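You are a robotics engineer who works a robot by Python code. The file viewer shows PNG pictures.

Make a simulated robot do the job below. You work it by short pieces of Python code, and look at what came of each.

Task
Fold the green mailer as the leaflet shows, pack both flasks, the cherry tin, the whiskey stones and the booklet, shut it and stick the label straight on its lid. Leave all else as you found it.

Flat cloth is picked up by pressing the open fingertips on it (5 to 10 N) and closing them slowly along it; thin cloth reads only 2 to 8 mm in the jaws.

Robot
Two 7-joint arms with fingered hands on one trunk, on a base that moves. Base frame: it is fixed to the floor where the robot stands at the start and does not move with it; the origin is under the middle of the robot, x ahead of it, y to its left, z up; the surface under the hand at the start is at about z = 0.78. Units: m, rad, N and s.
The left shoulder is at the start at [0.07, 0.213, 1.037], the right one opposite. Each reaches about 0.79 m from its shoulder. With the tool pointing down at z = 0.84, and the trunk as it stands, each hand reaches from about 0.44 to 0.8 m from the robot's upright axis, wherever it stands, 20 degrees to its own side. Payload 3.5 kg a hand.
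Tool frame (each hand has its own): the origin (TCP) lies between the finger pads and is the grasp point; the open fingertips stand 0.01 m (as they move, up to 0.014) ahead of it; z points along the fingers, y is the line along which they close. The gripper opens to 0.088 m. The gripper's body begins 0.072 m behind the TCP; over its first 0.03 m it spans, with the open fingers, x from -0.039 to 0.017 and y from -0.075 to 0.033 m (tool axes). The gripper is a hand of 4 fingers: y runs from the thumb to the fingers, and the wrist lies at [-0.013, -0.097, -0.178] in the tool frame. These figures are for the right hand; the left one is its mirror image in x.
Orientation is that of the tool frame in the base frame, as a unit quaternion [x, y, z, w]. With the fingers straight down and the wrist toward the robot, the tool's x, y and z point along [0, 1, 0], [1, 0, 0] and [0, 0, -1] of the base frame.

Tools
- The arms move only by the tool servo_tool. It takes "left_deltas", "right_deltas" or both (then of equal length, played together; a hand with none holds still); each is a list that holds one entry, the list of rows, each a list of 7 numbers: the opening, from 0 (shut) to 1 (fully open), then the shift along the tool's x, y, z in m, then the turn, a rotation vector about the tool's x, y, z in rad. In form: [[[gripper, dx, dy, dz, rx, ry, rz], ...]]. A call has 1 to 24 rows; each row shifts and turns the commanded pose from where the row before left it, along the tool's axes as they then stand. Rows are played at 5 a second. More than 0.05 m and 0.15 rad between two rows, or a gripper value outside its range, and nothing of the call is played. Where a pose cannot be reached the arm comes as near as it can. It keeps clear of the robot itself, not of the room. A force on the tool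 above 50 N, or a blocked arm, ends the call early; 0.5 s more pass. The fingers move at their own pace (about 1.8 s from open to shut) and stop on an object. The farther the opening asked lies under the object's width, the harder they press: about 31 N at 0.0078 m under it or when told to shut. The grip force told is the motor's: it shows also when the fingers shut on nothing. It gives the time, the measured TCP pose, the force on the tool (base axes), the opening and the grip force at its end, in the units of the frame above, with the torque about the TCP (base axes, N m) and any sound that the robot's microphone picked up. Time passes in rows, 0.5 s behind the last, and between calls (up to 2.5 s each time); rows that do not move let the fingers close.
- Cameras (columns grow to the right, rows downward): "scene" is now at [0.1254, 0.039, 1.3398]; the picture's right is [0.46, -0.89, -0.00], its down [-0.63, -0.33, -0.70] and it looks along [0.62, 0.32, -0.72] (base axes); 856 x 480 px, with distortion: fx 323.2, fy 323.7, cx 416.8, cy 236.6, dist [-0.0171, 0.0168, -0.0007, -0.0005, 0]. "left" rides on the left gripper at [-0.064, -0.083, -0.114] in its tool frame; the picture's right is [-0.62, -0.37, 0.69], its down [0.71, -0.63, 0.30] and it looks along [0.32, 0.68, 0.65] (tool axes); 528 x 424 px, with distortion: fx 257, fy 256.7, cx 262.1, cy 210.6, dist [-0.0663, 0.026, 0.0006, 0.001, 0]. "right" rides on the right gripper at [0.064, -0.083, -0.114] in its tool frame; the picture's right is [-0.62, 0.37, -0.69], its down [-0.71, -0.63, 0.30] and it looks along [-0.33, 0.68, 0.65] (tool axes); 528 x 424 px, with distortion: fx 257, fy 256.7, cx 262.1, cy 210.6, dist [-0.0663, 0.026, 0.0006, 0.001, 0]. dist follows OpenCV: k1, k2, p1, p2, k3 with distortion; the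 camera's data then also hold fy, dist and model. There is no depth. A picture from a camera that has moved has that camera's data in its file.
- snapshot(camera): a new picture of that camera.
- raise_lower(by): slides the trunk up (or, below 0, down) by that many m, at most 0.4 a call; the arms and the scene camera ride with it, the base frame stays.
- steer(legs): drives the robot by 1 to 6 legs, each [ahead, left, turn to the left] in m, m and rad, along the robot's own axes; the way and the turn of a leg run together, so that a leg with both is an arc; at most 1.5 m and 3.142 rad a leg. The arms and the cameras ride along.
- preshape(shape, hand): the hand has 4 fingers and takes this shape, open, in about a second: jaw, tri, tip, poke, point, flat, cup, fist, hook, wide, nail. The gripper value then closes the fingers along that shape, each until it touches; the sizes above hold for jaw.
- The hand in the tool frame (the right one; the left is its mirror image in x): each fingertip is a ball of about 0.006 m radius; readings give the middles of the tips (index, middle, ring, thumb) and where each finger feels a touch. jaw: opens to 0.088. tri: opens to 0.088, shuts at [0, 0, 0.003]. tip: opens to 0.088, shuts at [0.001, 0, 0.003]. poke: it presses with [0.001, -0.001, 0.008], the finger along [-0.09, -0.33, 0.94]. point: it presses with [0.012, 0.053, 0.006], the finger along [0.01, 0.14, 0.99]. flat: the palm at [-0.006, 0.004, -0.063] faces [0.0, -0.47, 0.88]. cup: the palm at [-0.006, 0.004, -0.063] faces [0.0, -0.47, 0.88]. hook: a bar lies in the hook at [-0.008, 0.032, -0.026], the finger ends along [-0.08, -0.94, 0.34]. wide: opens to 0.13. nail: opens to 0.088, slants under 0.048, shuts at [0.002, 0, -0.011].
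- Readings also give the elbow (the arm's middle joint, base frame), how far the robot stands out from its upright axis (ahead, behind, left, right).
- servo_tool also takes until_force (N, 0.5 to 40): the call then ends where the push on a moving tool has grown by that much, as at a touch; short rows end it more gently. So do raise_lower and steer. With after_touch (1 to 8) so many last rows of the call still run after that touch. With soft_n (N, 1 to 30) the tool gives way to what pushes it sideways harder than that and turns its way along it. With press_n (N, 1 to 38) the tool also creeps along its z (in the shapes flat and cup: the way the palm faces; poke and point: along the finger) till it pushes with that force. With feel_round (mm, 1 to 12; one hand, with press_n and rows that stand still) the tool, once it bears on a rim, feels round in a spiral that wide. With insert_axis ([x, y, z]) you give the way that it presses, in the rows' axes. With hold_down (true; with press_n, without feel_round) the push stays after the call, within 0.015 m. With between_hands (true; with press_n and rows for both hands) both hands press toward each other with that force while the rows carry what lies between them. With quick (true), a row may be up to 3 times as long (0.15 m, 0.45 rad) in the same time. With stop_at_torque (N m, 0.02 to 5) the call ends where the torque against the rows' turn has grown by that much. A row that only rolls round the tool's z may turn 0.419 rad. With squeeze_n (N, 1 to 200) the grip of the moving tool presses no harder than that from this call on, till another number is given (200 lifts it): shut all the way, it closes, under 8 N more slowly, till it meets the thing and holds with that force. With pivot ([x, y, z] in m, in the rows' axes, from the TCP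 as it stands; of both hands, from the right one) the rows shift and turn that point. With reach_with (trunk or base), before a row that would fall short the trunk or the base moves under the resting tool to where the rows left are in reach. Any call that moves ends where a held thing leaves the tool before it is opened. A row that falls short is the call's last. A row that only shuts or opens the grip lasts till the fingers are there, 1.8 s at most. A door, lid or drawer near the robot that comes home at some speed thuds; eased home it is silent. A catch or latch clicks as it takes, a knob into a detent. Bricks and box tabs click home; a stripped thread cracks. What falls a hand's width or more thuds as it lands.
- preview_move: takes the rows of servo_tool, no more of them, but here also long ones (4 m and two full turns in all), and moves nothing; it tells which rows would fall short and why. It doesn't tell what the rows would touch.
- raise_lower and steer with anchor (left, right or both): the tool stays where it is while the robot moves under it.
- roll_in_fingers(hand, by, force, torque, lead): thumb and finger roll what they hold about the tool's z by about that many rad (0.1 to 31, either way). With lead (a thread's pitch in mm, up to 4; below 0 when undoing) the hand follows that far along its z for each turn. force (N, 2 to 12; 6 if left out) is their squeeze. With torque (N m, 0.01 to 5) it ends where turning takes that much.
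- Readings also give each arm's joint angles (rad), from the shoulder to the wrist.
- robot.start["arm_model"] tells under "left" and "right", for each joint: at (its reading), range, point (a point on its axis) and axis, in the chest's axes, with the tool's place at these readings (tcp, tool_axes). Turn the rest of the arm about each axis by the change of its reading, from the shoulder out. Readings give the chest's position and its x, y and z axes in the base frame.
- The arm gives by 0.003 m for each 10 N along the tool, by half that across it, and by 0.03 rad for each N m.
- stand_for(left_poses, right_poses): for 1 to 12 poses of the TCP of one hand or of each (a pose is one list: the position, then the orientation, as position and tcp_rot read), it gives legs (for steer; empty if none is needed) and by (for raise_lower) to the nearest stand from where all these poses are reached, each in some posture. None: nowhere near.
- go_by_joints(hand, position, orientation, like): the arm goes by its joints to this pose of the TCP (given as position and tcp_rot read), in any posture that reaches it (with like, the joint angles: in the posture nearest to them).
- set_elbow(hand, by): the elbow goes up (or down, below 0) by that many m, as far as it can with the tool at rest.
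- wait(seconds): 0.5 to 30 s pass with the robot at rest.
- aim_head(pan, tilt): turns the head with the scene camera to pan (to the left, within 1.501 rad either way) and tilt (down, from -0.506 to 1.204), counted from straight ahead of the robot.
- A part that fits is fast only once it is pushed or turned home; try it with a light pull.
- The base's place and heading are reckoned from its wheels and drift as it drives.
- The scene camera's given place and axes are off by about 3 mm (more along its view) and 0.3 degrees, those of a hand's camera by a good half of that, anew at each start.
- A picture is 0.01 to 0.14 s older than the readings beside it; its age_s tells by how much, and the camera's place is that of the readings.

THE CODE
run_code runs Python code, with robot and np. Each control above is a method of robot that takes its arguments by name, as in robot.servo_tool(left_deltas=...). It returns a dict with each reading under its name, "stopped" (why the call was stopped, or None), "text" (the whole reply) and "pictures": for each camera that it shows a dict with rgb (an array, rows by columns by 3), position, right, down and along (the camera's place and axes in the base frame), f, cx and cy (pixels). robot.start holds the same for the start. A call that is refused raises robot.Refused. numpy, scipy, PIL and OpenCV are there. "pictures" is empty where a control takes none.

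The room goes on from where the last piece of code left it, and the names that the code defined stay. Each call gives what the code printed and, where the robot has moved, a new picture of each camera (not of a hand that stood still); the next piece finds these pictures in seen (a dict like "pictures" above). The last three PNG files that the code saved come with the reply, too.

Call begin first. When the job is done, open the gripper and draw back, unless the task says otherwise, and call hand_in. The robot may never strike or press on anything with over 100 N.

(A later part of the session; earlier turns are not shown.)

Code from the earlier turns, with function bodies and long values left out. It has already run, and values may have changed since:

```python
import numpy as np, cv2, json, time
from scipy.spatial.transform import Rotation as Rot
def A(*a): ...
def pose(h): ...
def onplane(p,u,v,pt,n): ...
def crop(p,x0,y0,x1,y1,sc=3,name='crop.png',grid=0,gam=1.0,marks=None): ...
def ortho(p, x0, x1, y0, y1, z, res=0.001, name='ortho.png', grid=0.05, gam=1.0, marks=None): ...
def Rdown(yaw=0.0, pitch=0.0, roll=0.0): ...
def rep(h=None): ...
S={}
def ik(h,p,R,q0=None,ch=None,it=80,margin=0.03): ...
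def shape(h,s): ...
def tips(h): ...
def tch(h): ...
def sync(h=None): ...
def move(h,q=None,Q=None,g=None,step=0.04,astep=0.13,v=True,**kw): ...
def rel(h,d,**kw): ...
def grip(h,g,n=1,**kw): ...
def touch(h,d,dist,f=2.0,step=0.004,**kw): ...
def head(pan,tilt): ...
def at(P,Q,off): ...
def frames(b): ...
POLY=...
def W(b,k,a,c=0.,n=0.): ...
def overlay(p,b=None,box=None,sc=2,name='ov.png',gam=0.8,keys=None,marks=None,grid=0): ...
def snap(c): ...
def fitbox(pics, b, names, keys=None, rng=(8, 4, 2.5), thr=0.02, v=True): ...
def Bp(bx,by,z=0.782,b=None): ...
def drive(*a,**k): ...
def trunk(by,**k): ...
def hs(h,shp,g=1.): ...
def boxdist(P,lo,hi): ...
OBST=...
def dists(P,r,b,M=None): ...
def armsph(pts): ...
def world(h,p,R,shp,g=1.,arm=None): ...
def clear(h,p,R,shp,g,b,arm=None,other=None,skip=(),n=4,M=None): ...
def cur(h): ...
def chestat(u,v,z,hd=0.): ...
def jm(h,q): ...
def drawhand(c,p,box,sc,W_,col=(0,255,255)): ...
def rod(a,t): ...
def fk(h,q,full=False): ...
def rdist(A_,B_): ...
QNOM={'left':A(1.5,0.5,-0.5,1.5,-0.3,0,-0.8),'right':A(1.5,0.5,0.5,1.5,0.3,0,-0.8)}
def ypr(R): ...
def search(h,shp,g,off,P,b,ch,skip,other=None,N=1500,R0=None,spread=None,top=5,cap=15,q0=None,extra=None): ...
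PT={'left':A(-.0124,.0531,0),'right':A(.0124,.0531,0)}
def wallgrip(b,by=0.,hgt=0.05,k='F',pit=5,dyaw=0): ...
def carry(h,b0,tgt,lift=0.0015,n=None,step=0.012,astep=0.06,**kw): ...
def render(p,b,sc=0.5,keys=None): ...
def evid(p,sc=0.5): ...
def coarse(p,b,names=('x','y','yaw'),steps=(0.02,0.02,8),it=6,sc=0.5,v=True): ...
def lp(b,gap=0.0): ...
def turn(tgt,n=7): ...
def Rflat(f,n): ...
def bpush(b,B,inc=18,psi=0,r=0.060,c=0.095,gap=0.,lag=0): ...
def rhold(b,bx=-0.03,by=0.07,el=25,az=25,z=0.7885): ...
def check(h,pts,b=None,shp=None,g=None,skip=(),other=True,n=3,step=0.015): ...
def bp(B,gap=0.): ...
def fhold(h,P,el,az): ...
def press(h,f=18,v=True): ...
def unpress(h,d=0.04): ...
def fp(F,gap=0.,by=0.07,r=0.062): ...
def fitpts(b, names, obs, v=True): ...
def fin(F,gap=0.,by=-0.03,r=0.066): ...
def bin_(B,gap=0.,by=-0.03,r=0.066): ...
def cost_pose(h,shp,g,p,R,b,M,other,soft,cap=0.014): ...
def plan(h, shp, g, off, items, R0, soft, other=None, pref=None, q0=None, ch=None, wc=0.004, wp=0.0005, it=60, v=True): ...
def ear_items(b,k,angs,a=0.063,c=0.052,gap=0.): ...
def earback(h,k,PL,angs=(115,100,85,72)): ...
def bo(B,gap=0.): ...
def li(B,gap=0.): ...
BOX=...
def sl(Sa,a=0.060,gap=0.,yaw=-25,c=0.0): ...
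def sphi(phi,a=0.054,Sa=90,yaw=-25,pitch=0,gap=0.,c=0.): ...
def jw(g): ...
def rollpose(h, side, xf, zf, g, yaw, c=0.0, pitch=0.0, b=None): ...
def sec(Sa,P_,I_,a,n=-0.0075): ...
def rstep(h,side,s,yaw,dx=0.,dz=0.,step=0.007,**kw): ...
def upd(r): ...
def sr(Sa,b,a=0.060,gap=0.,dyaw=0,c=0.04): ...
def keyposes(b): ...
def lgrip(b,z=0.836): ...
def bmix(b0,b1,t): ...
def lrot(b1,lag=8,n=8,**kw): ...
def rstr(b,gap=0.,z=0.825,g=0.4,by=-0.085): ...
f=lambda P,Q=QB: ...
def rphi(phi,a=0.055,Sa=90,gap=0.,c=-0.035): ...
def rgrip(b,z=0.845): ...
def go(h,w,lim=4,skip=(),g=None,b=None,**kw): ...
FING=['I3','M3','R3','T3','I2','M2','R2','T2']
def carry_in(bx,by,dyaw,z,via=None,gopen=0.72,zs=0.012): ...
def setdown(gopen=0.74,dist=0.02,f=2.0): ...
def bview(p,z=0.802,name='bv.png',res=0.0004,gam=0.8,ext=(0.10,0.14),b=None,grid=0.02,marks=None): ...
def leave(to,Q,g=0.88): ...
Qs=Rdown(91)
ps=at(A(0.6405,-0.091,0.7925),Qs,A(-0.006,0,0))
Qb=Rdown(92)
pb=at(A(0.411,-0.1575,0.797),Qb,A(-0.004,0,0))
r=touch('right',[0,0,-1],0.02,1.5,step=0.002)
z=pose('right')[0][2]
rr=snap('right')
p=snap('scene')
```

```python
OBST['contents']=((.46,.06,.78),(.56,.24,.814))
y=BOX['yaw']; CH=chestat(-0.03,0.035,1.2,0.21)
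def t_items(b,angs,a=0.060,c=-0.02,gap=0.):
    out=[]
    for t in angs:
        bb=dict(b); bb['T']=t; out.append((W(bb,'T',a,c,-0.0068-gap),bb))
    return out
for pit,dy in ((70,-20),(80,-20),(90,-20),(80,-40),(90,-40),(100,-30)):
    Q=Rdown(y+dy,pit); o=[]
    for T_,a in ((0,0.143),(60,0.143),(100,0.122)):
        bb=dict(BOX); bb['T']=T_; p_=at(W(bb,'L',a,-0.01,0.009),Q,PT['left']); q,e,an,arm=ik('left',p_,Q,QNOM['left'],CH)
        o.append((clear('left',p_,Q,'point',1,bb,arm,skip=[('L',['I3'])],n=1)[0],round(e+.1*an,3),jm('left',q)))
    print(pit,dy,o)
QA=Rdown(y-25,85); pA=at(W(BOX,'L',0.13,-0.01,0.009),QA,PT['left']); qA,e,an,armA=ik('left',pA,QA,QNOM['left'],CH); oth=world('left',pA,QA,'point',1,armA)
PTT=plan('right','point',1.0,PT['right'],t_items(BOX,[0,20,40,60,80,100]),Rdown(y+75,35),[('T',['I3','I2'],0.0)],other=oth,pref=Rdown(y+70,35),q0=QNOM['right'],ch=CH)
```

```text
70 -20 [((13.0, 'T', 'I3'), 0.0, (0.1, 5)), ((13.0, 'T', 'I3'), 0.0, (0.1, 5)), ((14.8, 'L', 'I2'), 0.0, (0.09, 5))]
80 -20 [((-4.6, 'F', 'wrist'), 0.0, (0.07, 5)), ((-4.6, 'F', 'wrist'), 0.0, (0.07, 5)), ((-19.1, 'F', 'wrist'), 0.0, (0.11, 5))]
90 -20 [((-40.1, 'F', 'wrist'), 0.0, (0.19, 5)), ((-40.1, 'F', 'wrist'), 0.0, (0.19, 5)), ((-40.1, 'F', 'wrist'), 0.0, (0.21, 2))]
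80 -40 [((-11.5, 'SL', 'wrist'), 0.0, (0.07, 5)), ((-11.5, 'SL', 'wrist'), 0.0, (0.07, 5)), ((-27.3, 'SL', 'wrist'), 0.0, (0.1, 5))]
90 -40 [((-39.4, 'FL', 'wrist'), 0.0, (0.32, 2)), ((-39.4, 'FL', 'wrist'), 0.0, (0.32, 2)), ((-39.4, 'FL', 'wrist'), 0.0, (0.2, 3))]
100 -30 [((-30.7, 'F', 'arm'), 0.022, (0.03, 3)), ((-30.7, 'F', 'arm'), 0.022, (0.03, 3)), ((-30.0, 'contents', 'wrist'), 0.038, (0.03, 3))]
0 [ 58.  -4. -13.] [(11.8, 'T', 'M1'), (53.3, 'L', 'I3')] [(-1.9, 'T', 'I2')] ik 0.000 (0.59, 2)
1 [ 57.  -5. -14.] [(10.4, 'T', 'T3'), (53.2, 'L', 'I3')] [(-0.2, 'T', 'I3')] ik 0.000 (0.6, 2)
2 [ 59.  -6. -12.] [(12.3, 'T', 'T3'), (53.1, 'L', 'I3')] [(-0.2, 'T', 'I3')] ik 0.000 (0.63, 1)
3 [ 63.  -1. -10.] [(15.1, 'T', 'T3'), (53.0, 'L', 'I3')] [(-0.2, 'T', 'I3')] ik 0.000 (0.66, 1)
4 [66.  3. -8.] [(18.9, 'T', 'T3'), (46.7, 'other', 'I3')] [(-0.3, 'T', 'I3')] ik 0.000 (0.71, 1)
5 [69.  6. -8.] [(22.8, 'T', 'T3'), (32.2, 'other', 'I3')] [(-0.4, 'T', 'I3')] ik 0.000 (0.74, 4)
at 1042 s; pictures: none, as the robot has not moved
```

```python
bb=dict(BOX); bb['T']=100
for shp,off in (('point',PT['left']),):
  for c in (0.0,0.06,0.095):
    print(shp,c); res=search('left',shp,1.0,off,W(bb,'L',0.133,c,0.009),bb,CH,[('L',['I3'])],N=900,R0=Rdown(y-50,60),spread=25,top=4,cap=10)
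```

```text
point 0.0
   [ 80.  29. -79.] [(10.4, 'T', 'I1'), (16.2, 'L', 'I2')] [ 1.31 -0.23  0.53  1.05 -1.06  1.79 -0.63] (0.17, 2)
   [ 56.  29. -90.] [(11.3, 'L', 'I2'), (17.4, 'T', 'I2')] [ 0.87  0.17  1.24  1.13 -1.32  0.45 -1.1 ] (0.14, 5)
   [ 28.  54. -61.] [(9.2, 'T', 'I1'), (9.9, 'L', 'I2')] [ 1.18  0.28  0.74  1.18 -1.31  0.48 -1.2 ] (0.15, 5)
   [ 35.  41. -72.] [(9.0, 'L', 'I2'), (10.7, 'T', 'I1')] [ 1.25  0.26  0.67  1.29 -1.31  0.62 -0.98] (0.15, 5)
point 0.06
   [ 56.  29. -90.] [(11.3, 'L', 'I2'), (17.4, 'T', 'I2')] [ 0.88  0.35  1.25  1.27 -1.33  0.39 -1.08] (0.14, 5)
   [ 80.  29. -79.] [(10.4, 'T', 'I1'), (16.2, 'L', 'I2')] [ 1.42 -0.17  0.33  1.23 -1.21  1.88 -0.58] (0.12, 6)
   [ 28.  54. -61.] [(9.2, 'T', 'I1'), (9.9, 'L', 'I2')] [ 1.19  0.43  0.74  1.23 -1.34  0.37 -1.17] (0.13, 5)
   [ 35.  41. -72.] [(9.0, 'L', 'I2'), (10.7, 'T', 'I1')] [ 1.26  0.41  0.65  1.34 -1.34  0.51 -0.96] (0.12, 5)
point 0.095
   [ 80.  29. -79.] [(10.4, 'T', 'I1'), (15.5, 'LL', 'I3')] [ 0.49  0.06  1.99  1.3  -1.32  0.28 -1.88] (0.15, 5)
   [ 41.  47. -66.] [(10.4, 'T', 'I2'), (11.5, 'L', 'I2')] [ 1.14  0.52  0.89  1.42 -1.32  0.48 -1.28] (0.14, 5)
   [ 56.  29. -90.] [(11.3, 'L', 'I2'), (12.8, 'LL', 'I3')] [ 0.89  0.44  1.23  1.32 -1.33  0.36 -1.04] (0.14, 5)
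   [ 34.  58. -58.] [(10.1, 'T', 'I2'), (11.9, 'L', 'I2')] [ 1.08  0.52  0.94  1.3  -1.33  0.33 -1.41] (0.14, 5)
at 1042 s; pictures: none, as the robot has not moved
```

```python
def scanp(h,shp,g,off,P,b,ch,skip,grid,other=None,minc=5,top=5,q0=None):
    M=frames(b); res=[]
    for yw,pit,rol in grid:
        Q=Rdown(yw,pit,rol); p_=at(P,Q,off); c=clear(h,p_,Q,shp,g,b,other=other,skip=skip,n=1,M=M)[0]
        if c[0]<minc: continue
        q,e,an,arm=ik(h,p_,Q,QNOM[h] if q0 is None else q0,ch,it=35)
        if e+.1*an>0.002: continue
        c=clear(h,p_,Q,shp,g,b,arm,other=other,skip=skip,n=1,M=M)[0]
        if c[0]>=minc: res.append((min(jm(h,q)[0],0.6)+min(c[0],14)/40,(yw,pit,rol),c,jm(h,q),np.round(q,2)))
    res.sort(key=lambda r:-r[0])
    for r_ in res[:top]: print('  ',*r_[1:])
    return res
import itertools
grid=list(itertools.product(range(-80,21,15),range(30,91,10),range(-45,46,15)))
for c in (0.0,0.10):
    print(c); scanp('left','point',1,PT['left'],W(bb,'L',0.130,c,0.009),bb,CH,[('L',['I3']),('LL',['I3'])],grid)
```

```text
0.0
   (10, 60, -45) (9.3, 'L', 'I2') (0.14, 5) [ 1.28  0.27  0.56  1.13 -1.32  0.45 -1.19]
   (10, 70, 15) (6.9, 'T', 'I1') (0.15, 6) [ 1.46 -0.14  0.58  1.34 -0.1   1.86 -0.83]
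   (-5, 70, -15) (8.7, 'T', 'I1') (0.09, 5) [ 1.19  0.26  0.69  1.12 -1.38  0.51 -1.64]
   (10, 70, 0) (6.7, 'T', 'I1') (0.13, 2) [ 1.49 -0.27  0.05  1.29 -1.07  1.8  -1.2 ]
   (-35, 70, 15) (8.1, 'T', 'I1') (0.09, 5) [ 1.23  0.26  0.61  1.09 -1.37  0.46 -1.71]
0.1
   (10, 30, -45) (5.3, 'L', 'I2') (0.5, 5) [ 1.79  0.52  0.24  1.67 -0.97  0.4  -0.7 ]
   (-5, 40, -30) (6.1, 'L', 'I2') (0.41, 5) [ 1.75  0.5   0.21  1.55 -1.06  0.31 -0.93]
   (10, 40, -45) (6.9, 'L', 'I2') (0.34, 5) [ 1.62  0.54  0.34  1.55 -1.13  0.38 -0.9 ]
   (-20, 50, -15) (7.0, 'T', 'I2') (0.27, 5) [ 1.63  0.5   0.24  1.38 -1.19  0.23 -1.15]
   (-5, 50, -30) (7.7, 'L', 'I2') (0.25, 5) [ 1.56  0.52  0.33  1.4  -1.21  0.29 -1.08]
at 1042 s; pictures: none, as the robot has not moved
```

```python
def sdrive(u,v,hd,lim=15,**kw):
    x,y_,t=S['robot x, y, heading']; worst=(999,)
    states=[(x,y_,t+(hd-t)*s) for s in np.linspace(0,1,5)]+[(x+(u-x)*s,y_+(v-y_)*s,hd) for s in np.linspace(0,1,9)]
    M=frames(BOX)
    for h in('left','right'):
        if kw.get('anchor') in(h,'both'): continue
        P,r_,lab=cur(h)
        for a,b_,c in states:
            Pn=(P-A(x,y_,0))@Rot.from_euler('z',c-t).as_matrix().T+A(a,b_,0); D=dists(Pn,r_,BOX,M); D['wall']=0.825-Pn[:,1]-r_
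            for k,d in D.items():
                if d.min()*1000<worst[0]: worst=(round(d.min()*1000,1),h,k,str(lab[np.argmin(d)]))
    print('drive clearance',worst)
    if worst[0]<lim: raise RuntimeError('drive blocked')
    return drive(u,v,hd,**kw)
trunk(0.02); sdrive(-0.03,0.035,0.21); head(0.0,0.75)
shape('left','point'); shape('right','point'); sync()
p=snap('scene'); l=snap('left'); rr=snap('right'); BOX.update(fitbox([p,l,rr],coarse(p,BOX),['x','y','yaw','L'])); overlay(p,BOX,None,3,'a.png')
y=BOX['yaw']; QA=Rdown(y-17,46,-30)
def pA(a,gap=0.,b=None): return at(W(BOX if b is None else b,'L',a,0.100,0.009+gap),QA,PT['left'])
qA,e,an,armA=ik('left',pA(0.135),QA); oth=world('left',pA(0.135),QA,'point',1,armA)
for T_,a in ((0,0.143),(45,0.143),(70,0.138),(100,0.128)):
    b_=dict(BOX); b_['T']=T_; print(T_,clear('left',pA(a),QA,'point',1,b_,skip=[('L',['I3']),('LL',['I3'])],n=2))
PTT=plan('right','point',1.0,PT['right'],t_items(BOX,[0,20,40,60,80,100],c=0.08),Rdown(58,0,-10),[('T',['I3','I2'],0.0)],other=oth,pref=Rdown(65,10,-8),q0=QNOM['right'])
```

```text
drive clearance (np.float64(79.0), 'right', 'SR', 'M3')
left p [0.3505 0.4445 0.9602] q [0.8871 0.4592 0.0247 0.039 ] F [ 0.195   1.2892 -0.6   ] M [0.0045 0.0195 0.    ] w 0.0 gf 20.8 jaw
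right p [ 0.4365 -0.1406  0.9505] q [ 0.0604  0.9982  0.0027 -0.0057] F [0.3598 0.2248 0.    ] M [-0.039  0.009 -0.03 ] w 0.0677 gf 0.0 jaw
base [-0.0315  0.0346  0.2081] chest [-0.0282  0.0364  1.2006] out [0.504, 0.265, 0.561, 0.462] elb [0.0112 0.5455 1.2769] [ 0.2771 -0.3008  1.3678]
qL [2.611, 1.227, 0.169, 1.929, 0.365, -0.312, -1.707] qR [2.489, 0.648, -0.182, 1.976, -0.295, -0.48, -1.662]
coarse {'x': 0.5077, 'y': 0.1511, 'yaw': 12.4561}
fit {'x': 0.5033, 'y': 0.149, 'yaw': 11.6878, 'L': -1.5203} n 458 med px 1.08
0 [(7.3, 'L', 'I2'), (7.8, 'LL', 'I2')]
45 [(7.3, 'L', 'I2'), (7.8, 'LL', 'I2')]
70 [(7.3, 'L', 'I2'), (7.8, 'LL', 'I2')]
100 [(7.3, 'L', 'I2'), (7.8, 'LL', 'I2')]
0 [ 52.  -5. -12.] [(12.6, 'T', 'M1'), (53.3, 'L', 'I3')] [(-1.4, 'T', 'I2')] ik 0.000 (0.28, 2)
1 [ 52.  -6. -14.] [(11.3, 'T', 'T3'), (53.3, 'L', 'I3')] [(-0.2, 'T', 'I3')] ik 0.000 (0.29, 2)
2 [ 52.  -6. -14.] [(13.0, 'T', 'T3'), (53.2, 'L', 'I3')] [(-0.2, 'T', 'I3')] ik 0.000 (0.32, 2)
3 [ 53.  -5. -13.] [(16.8, 'T', 'T3'), (53.1, 'L', 'I3')] [(-0.2, 'T', 'I3')] ik 0.000 (0.38, 2)
4 [ 54.  -3. -13.] [(21.7, 'T', 'T3'), (48.7, 'other', 'I3')] [(-0.3, 'T', 'I3')] ik 0.000 (0.41, 2)
5 [ 56.  -2. -12.] [(26.9, 'T', 'T3'), (41.4, 'other', 'I3')] [(-0.3, 'T', 'I3')] ik 0.000 (0.43, 2)
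at 1053 s; pictures: scene, right, left, a.png
```

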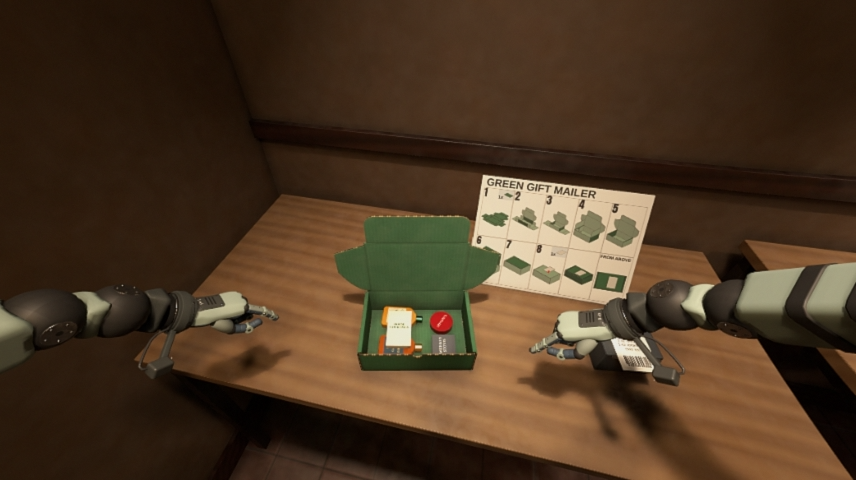

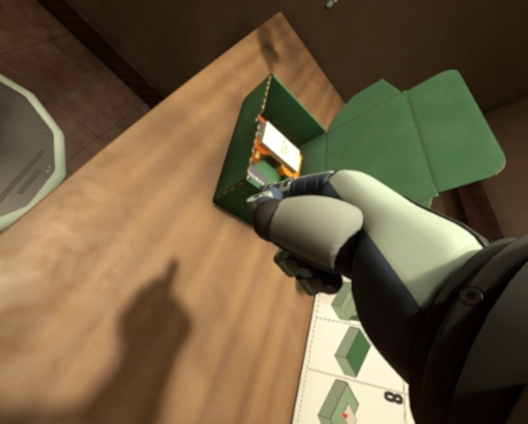

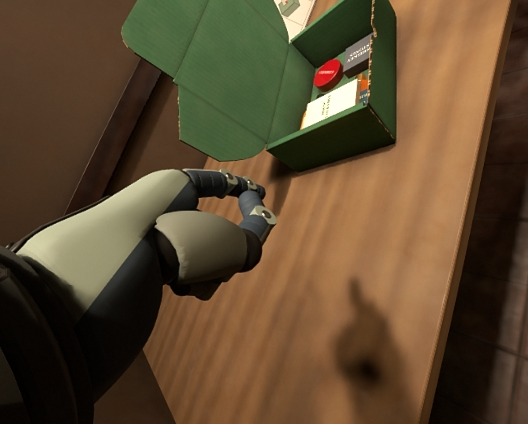

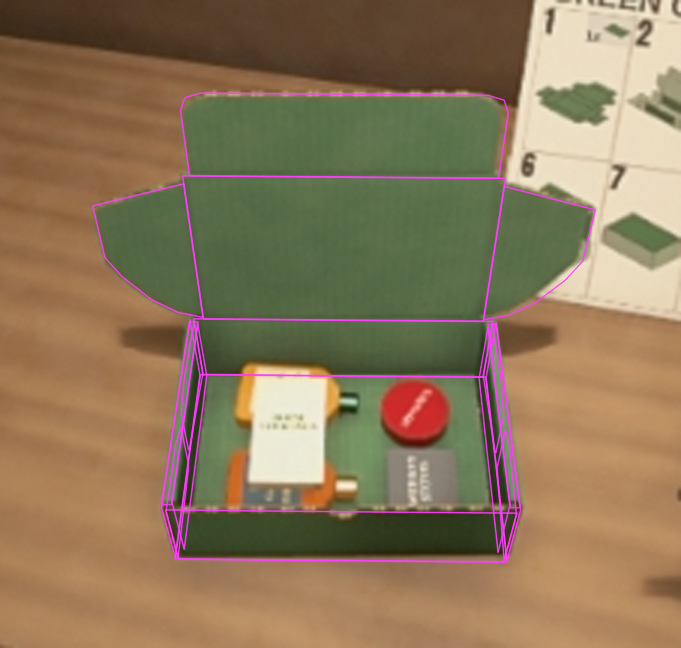

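```python
QBt=Rdown(53,-5,-13)
def pB(t,a=0.060,gap=0.,b=None,c=0.08): return at(t_items(BOX if b is None else b,[t],a=a,c=c,gap=gap)[0][0],QBt,PT['right'])
fw=Bp(1,0)-Bp(0,0); lft=Bp(0,1)-Bp(0,0)
go('left',[(pA(0.143,0.09)+lft*0.06,Rdown(-25,28,-18)),(pA(0.143,0.03),QA)],step=0.035)
go('left',[(pA(0.143,0.003),QA)],step=0.01,lim=2,skip=[('L',['I3'])])
go('right',[(A(0.46,-0.10,1.08),Rdown(70,0,-5)),(pB(0,gap=0.014)+A(0,0,0.055)-lft*0.12,QBt),(pB(0,gap=0.014)+A(0,0,0.045),QBt)],step=0.035)
go('right',[(pB(0,gap=0.012),QBt)],step=0.012,lim=2)
p=snap('scene'); l=snap('left'); rr=snap('right'); M_=np.array([tips('left')[0],tips('right')[0]])
overlay(p,BOX,(320,170,500,330),5,'a.png',marks=M_); overlay(l,BOX,(0,0,528,424),2,'b.png',marks=M_); overlay(rr,BOX,(0,0,528,424),2,'c.png',marks=M_)
```

```text
check left [(31.6, 'L', 'I3'), (34.7, 'LL', 'I3'), (35.7, 'T', 'I3')] ik 0.000 [ 1.49  0.86  0.78  1.71 -0.81  0.09 -1.36]
left at [0.4996 0.2708 0.9626] err [0.5 0.3 0. ] 0.3 deg F [0.2 1.  0. ] w 0.0  
check left [(10.3, 'L', 'I2'), (10.5, 'LL', 'I3'), (12.2, 'T', 'I2')] ik 0.000 [ 1.5   0.8   0.79  1.59 -0.79  0.07 -1.28]
left at [0.5269 0.2771 0.9609] err [ 1.3  1.2 -0.9] 0.3 deg F [ 0.2  0.4 -0.1] w 0.0  
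check right [(24.7, 'T', 'I3'), (95.3, 'L', 'I3'), (106.0, 'LR', 'I3')] ik 0.000 [ 2.36 -0.27  0.41  1.07  0.18 -0.65 -0.51]
right at [0.5732 0.2028 1.134 ] err [0.  2.4 0.3] 0.1 deg F [-0.5 -0.1 -0.5] w 0.0  
check right [(3.7, 'T', 'T3'), (55.8, 'L', 'I3'), (71.0, 'other', 'I3')] ik 0.000 [ 2.32 -0.28  0.39  1.15  0.15 -0.53 -0.48]
right at [0.5716 0.2008 1.0883] err [ 0.4  0.8 -0.5] 0.1 deg F [0.5 0.5 0.2] w 0.0
at 1062 s; pictures: scene, right, left, a.png, b.png, c.png
```

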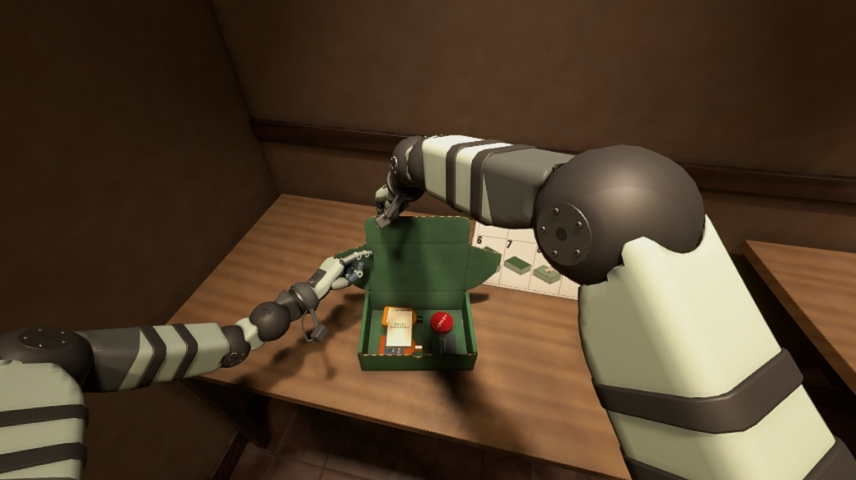

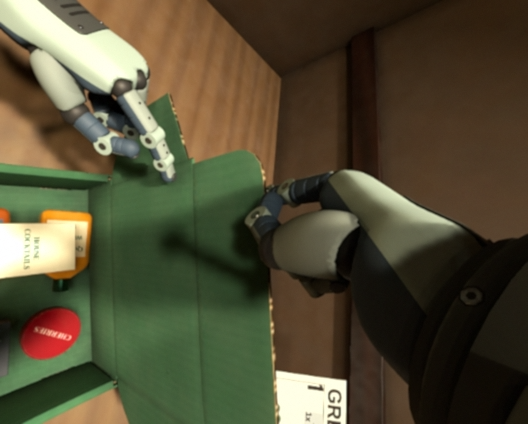

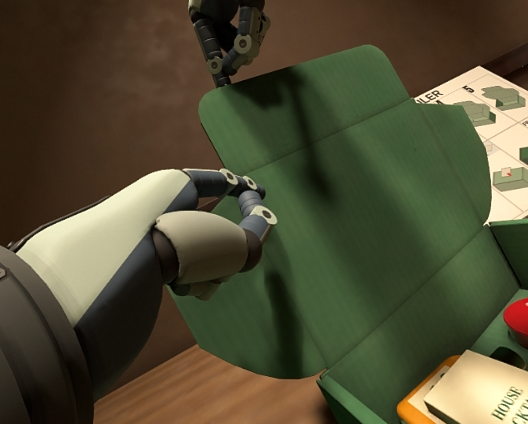

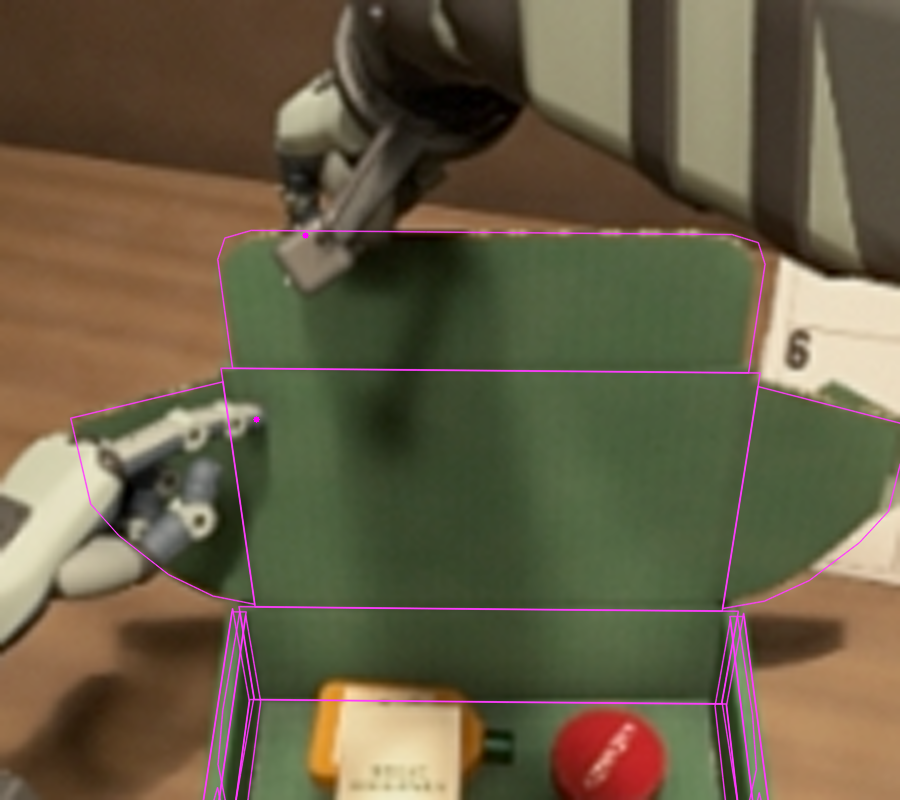

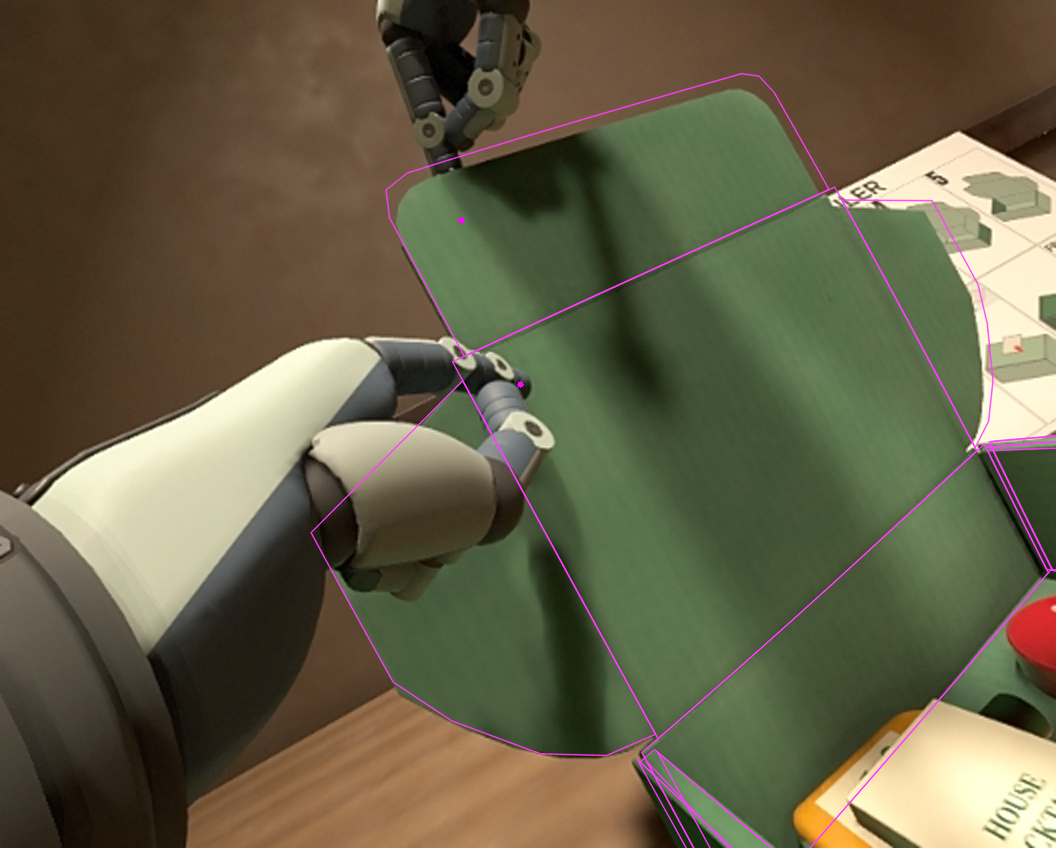

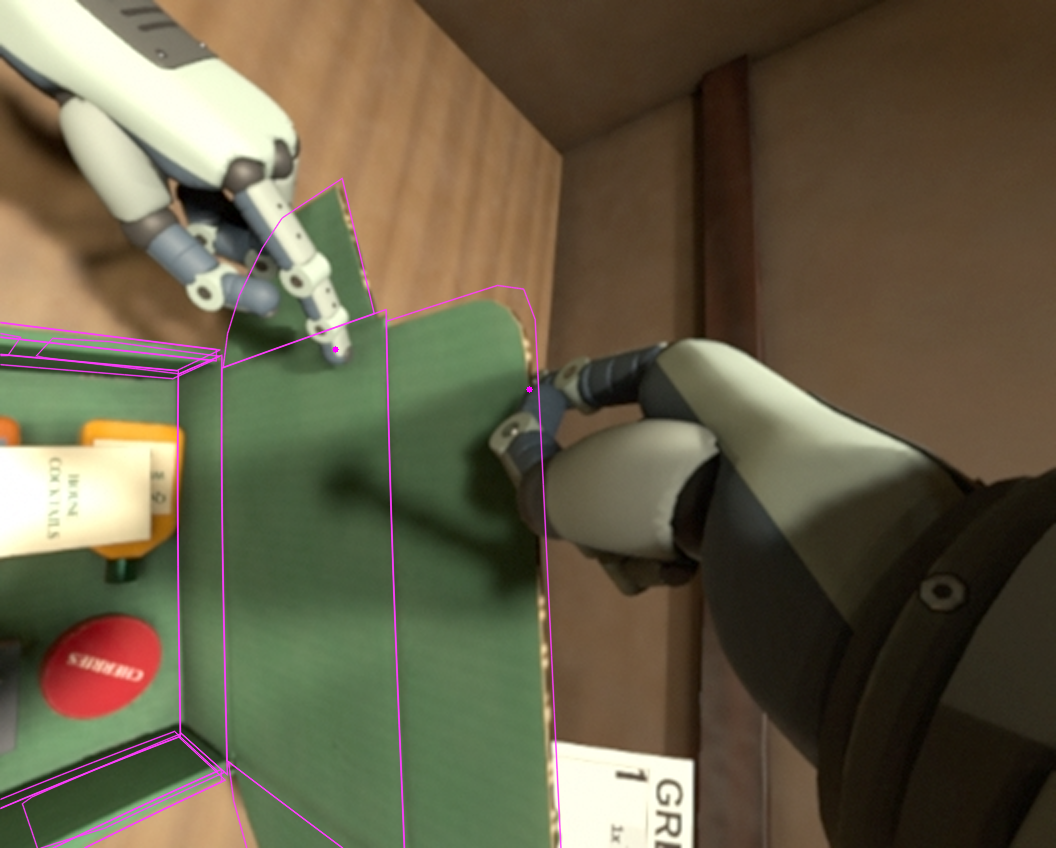

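```python
Mi=np.linalg.inv(frames(BOX)['T']); n_=frames(BOX)['T'][:3,2]; o_=W(BOX,'T',0,0,0.002)
for pic,uv in ((l,(230,84)),(l,(300,64)),(l,(360,45)),(rr,(265,185)),(rr,(272,310)),(l,(300,146)),(rr,(196,250))):
    print(np.round((Mi@np.r_[onplane(pic,*uv,o_,n_),1])[:3],4))
TK=0.069; POLY['T']=[(0,-.111),(TK-.015,-.109),(TK-.004,-.105),(TK,-.094),(TK,.094),(TK-.004,.105),(TK-.015,.109),(0,.111)]
move('right',pB(0,a=0.055,gap=0.008),step=0.005)
for t in (0,8,18,30,45):
    move('right',pB(t,a=0.055),step=0.005); print('    A',np.round(S['left_contact_force'],1),tch('left'))
b_=dict(BOX); b_['T']=42
p=snap('scene'); l=snap('left'); rr=snap('right'); M_=np.array([tips('left')[0],tips('right')[0]])
b_=fitbox([p,l,rr],b_,['x','y','yaw','L','T'])
overlay(l,b_,(0,0,528,424),2,'b.png',marks=M_); overlay(rr,b_,(0,0,528,424),2,'c.png',marks=M_)
```

```text
[0.0684 0.0757 0.002 ]
[0.0668 0.0049 0.002 ]
[ 0.0676 -0.0737  0.002 ]
[0.074  0.0791 0.002 ]
[0.0748 0.0021 0.002 ]
[-0.0006  0.0468  0.002 ]
[0.0042 0.0377 0.002 ]
right at [0.5668 0.1993 1.0837] err [-0.4  0.1 -0.2] 0.1 deg F [-0.5  0.3 -0.4] w 0.0  
right at [0.5589 0.1974 1.0825] err [-0.4 -0.2 -1.6] 0.1 deg F [-0.1  0.2 -0.5] w 0.0  
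    A [0.  0.5 0.5] {'I': array([0.5647, 0.2628, 1.0031])}
right at [0.5532 0.1976 1.0838] err [ 1.4  1.6 -1. ] 0.1 deg F [2.1 0.3 0.1] w 0.0 T {'I': [0.5664, 0.2458, 1.0917]} 
    A [-2.9 -0.1  0.3] {'I': array([0.5647, 0.2655, 1.0022])}
right at [0.5426 0.1933 1.0836] err [ 0.2 -0.8 -0.4] 0.1 deg F [2.1 1.3 0.1] w 0.0805 T {'I': [0.557, 0.2424, 1.0911]} 
    A [-3.3 -1.1 -0.3] {'I': array([0.5635, 0.2632, 1.0034])}
right at [0.533  0.1909 1.0804] err [ 1.6 -0.9 -0.6] 0.5 deg F [4.4 1.  1.2] w 0.0 T {'I': [0.5536, 0.2393, 1.0729]} 
    A [-4.9 -1.1  0.3] {'I': array([0.5634, 0.262 , 1.002 ])}
right at [0.5208 0.1901 1.0761] err [1.8 0.9 2.1] 0.7 deg F [5.  0.3 2.7] w 0.0 T {'I': [0.5404, 0.2383, 1.0678]} 
    A [-6.4 -1.1 -0.2] {'I': array([0.5618, 0.2622, 1.0036])}
fit {'x': 0.5148, 'y': 0.154, 'yaw': 9.4698, 'L': 7.9211, 'T': 21.5869} n 310 med px 1.14
at 1068 s; pictures: scene, right, left, b.png, c.png
```

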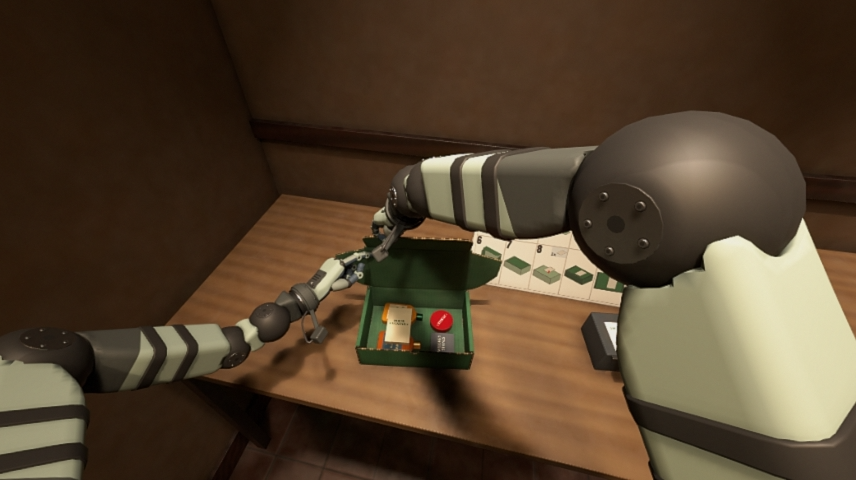

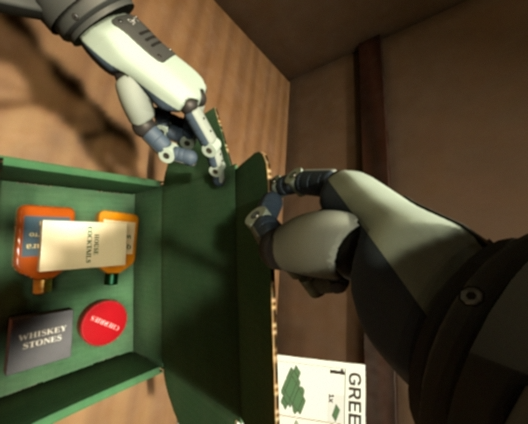

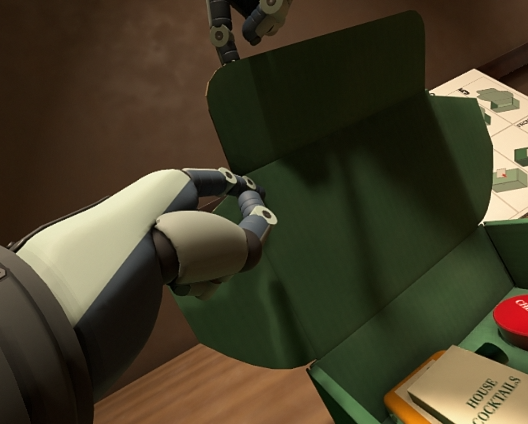

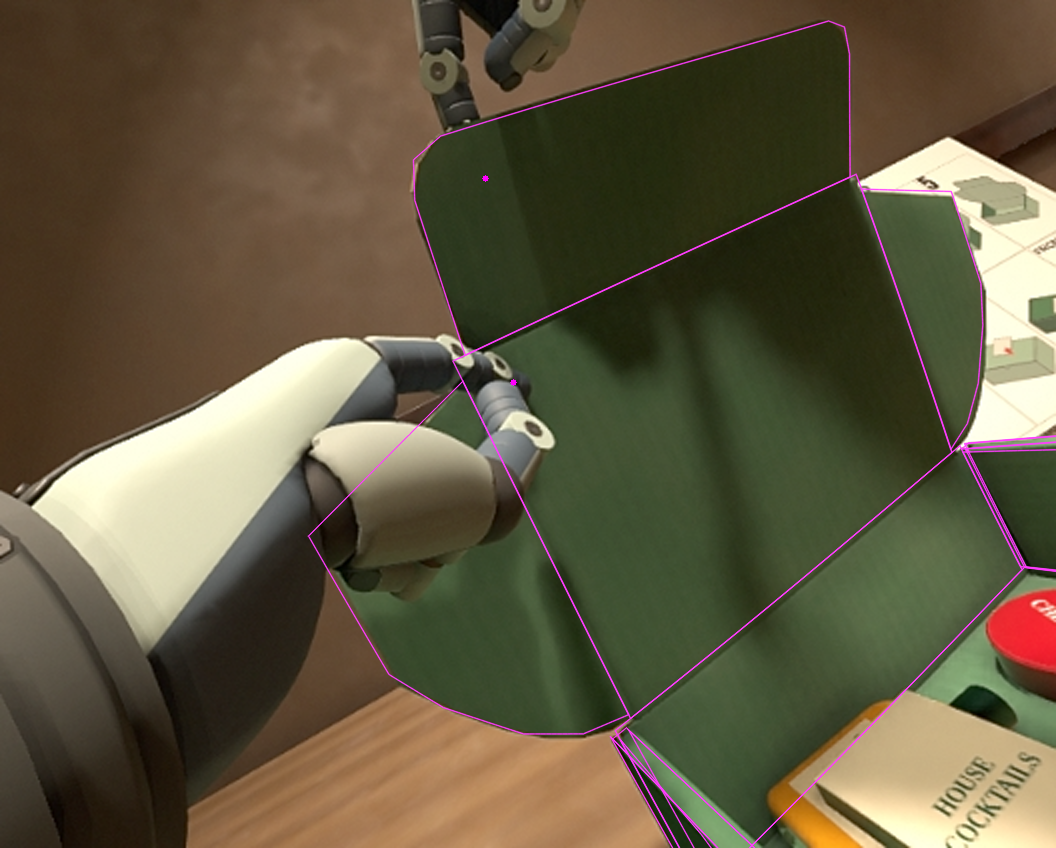

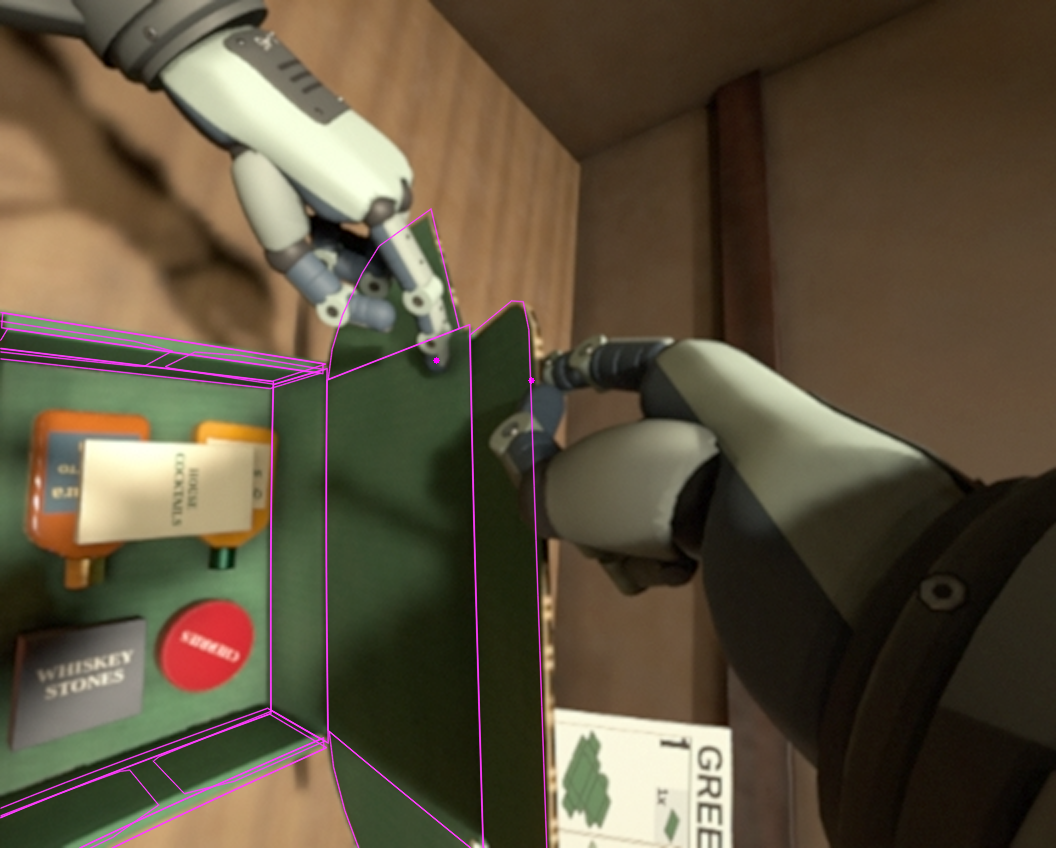

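```python
BOX.update(b_)
def tloc(h,k,i=0,b=None):
    return (np.linalg.inv(frames(BOX if b is None else b)[k])@np.r_[tips(h)[i],1])[:3]
def tstep(dT,a=0.057,fit=True):
    loc=tloc('right','T'); tgt=dict(BOX); tgt['T']+=dT
    d=W(tgt,'T',a,loc[1],loc[2])-tips('right')[0]; rel('right',d,step=0.005,v=False)
    b_=dict(BOX); b_['T']+=dT*0.8
    pics=[snap('scene'),snap('left'),snap('right')]; b_=fitbox(pics,b_,['x','y','yaw','L','T'],rng=(7,3)); BOX.update(b_)
    print('   B',np.round(S['right_contact_force'],1),np.round(tloc('right','T'),4),'A',np.round(S['left_contact_force'],1),np.round(tloc('left','L'),4))
    return pics
print(tloc('right','T'),tloc('left','L'))
for i in range(3): pics=tstep(13)
M_=np.array([tips('left')[0],tips('right')[0]])
overlay(pics[1],BOX,(0,0,528,424),2,'b.png',marks=M_); overlay(pics[2],BOX,(0,0,528,424),2,'c.png',marks=M_)
```

```text
[ 0.0526  0.08   -0.0076] [0.1445 0.1009 0.0068]
fit {'x': 0.5192, 'y': 0.157, 'yaw': 4.9914, 'L': 13.0079, 'T': 26.3018} n 330 med px 1.36
   B [6.3 0.9 1. ] [ 0.0543  0.078  -0.0079] A [-6.1 -2.5 -2.2] [0.1432 0.1023 0.0059]
fit {'x': 0.5273, 'y': 0.1583, 'yaw': 2.5699, 'L': 17.4156, 'T': 30.8343} n 366 med px 1.18
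   B [5.4 0.9 1.5] [ 0.0607  0.0766 -0.0067] A [-5.7 -1.4 -3.3] [0.1473 0.1038 0.006 ]
fit {'x': 0.5276, 'y': 0.157, 'yaw': 2.1836, 'L': 17.8524, 'T': 42.2995} n 416 med px 0.99
   B [3.8 1.3 4. ] [ 0.0589  0.0771 -0.0061] A [-4.2 -1.1 -4.1] [0.1476 0.1058 0.0053]
at 1071 s; pictures: scene, right, b.png, c.png
```

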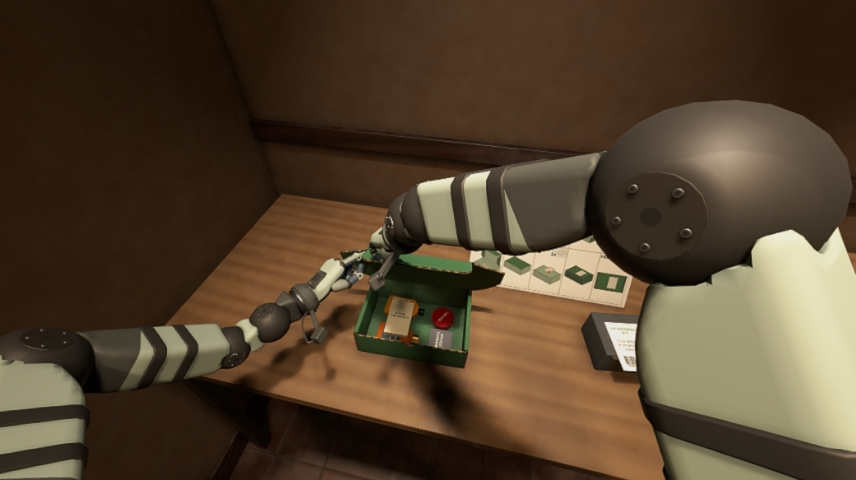

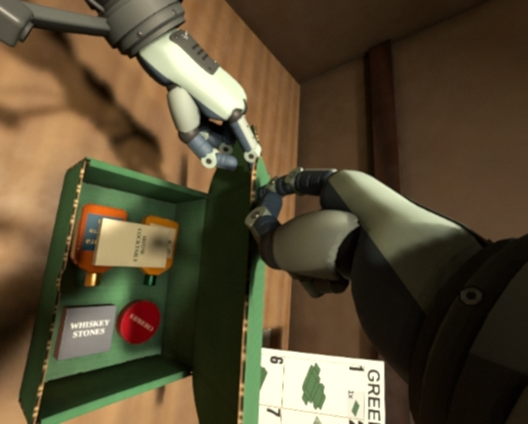

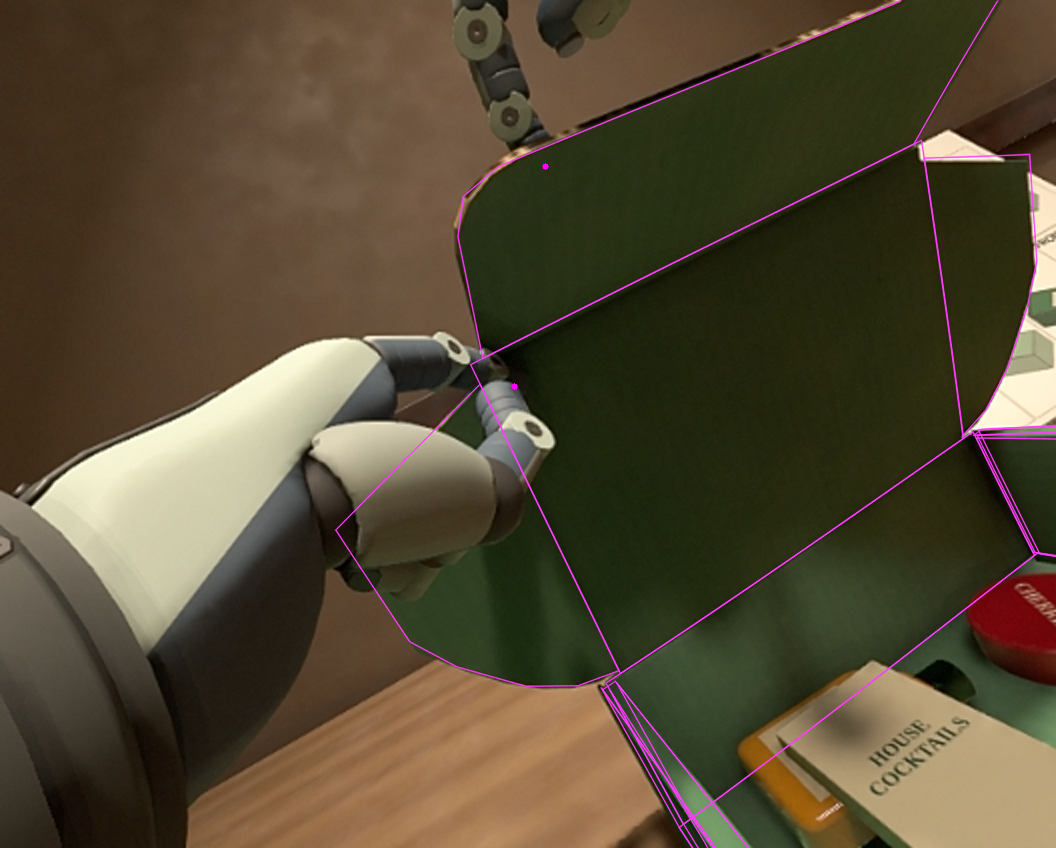

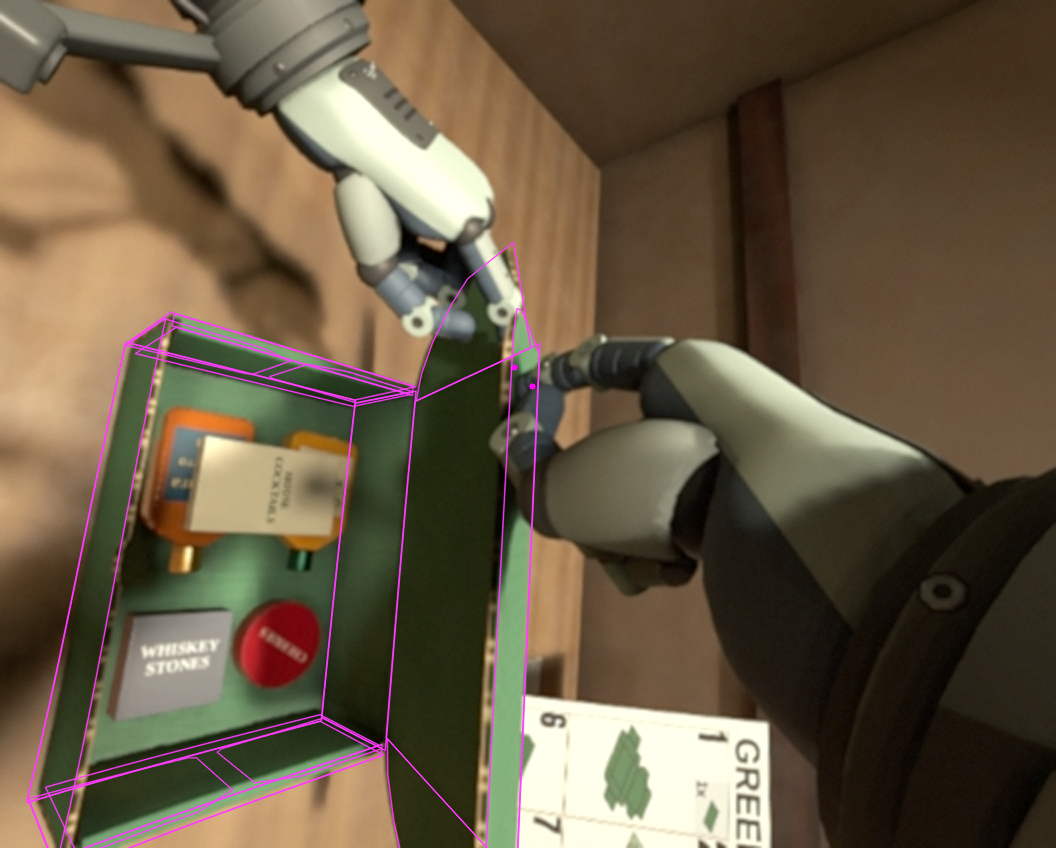

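```python
for T_,da in ((60,0.004),(80,0.01),(100,0.016),(100,0.025)):
    b_=dict(BOX); b_['T']=T_; p_=pose('left')[0]-frames(BOX)['L'][:3,0]*da
    print(T_,clear('left',p_,pose('left')[1],'point',1,b_,skip=[('L',['I3','I2']),('LL',['I3','I2'])],n=2))
for i in range(3):
    rel('left',-frames(BOX)['L'][:3,0]*0.005-frames(BOX)['L'][:3,1]*0.001,step=0.003,v=False)
    pics=tstep(12,a=0.058)
M_=np.array([tips('left')[0],tips('right')[0]])
overlay(pics[1],BOX,(0,0,528,424),2,'b.png',marks=M_); overlay(pics[2],BOX,(0,0,528,424),2,'c.png',marks=M_)
```

```text
60 [(2.1, 'T', 'I2'), (18.4, 'L', 'I1')]
80 [(4.8, 'T', 'I2'), (17.1, 'LL', 'I1')]
100 [(5.6, 'T', 'I2'), (14.8, 'LL', 'I1')]
100 [(11.9, 'T', 'I2'), (13.7, 'LL', 'I1')]
fit {'x': 0.5281, 'y': 0.1565, 'yaw': 1.5458, 'L': 17.9654, 'T': 55.8027} n 397 med px 1.12
   B [ 2.9 -0.4  3.7] [ 0.0611  0.0772 -0.0077] A [-5.3  0.7  0.7] [0.1479 0.1067 0.0054]
fit {'x': 0.5294, 'y': 0.1577, 'yaw': 1.7245, 'L': 17.7495, 'T': 68.2178} n 404 med px 1.19
   B [ 1.6 -2.   4. ] [ 0.0597  0.0776 -0.0082] A [-3.6  0.2 -0.5] [0.141  0.1045 0.0071]
fit {'x': 0.5297, 'y': 0.1568, 'yaw': 1.7314, 'L': 17.3002, 'T': 81.1584} n 387 med px 1.16
   B [ 0.7 -1.2  4.2] [ 0.0595  0.0772 -0.0082] A [-2.6  0.2  0.5] [0.1363 0.105  0.0067]
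at 1076 s; pictures: scene, right, left, b.png, c.png
```

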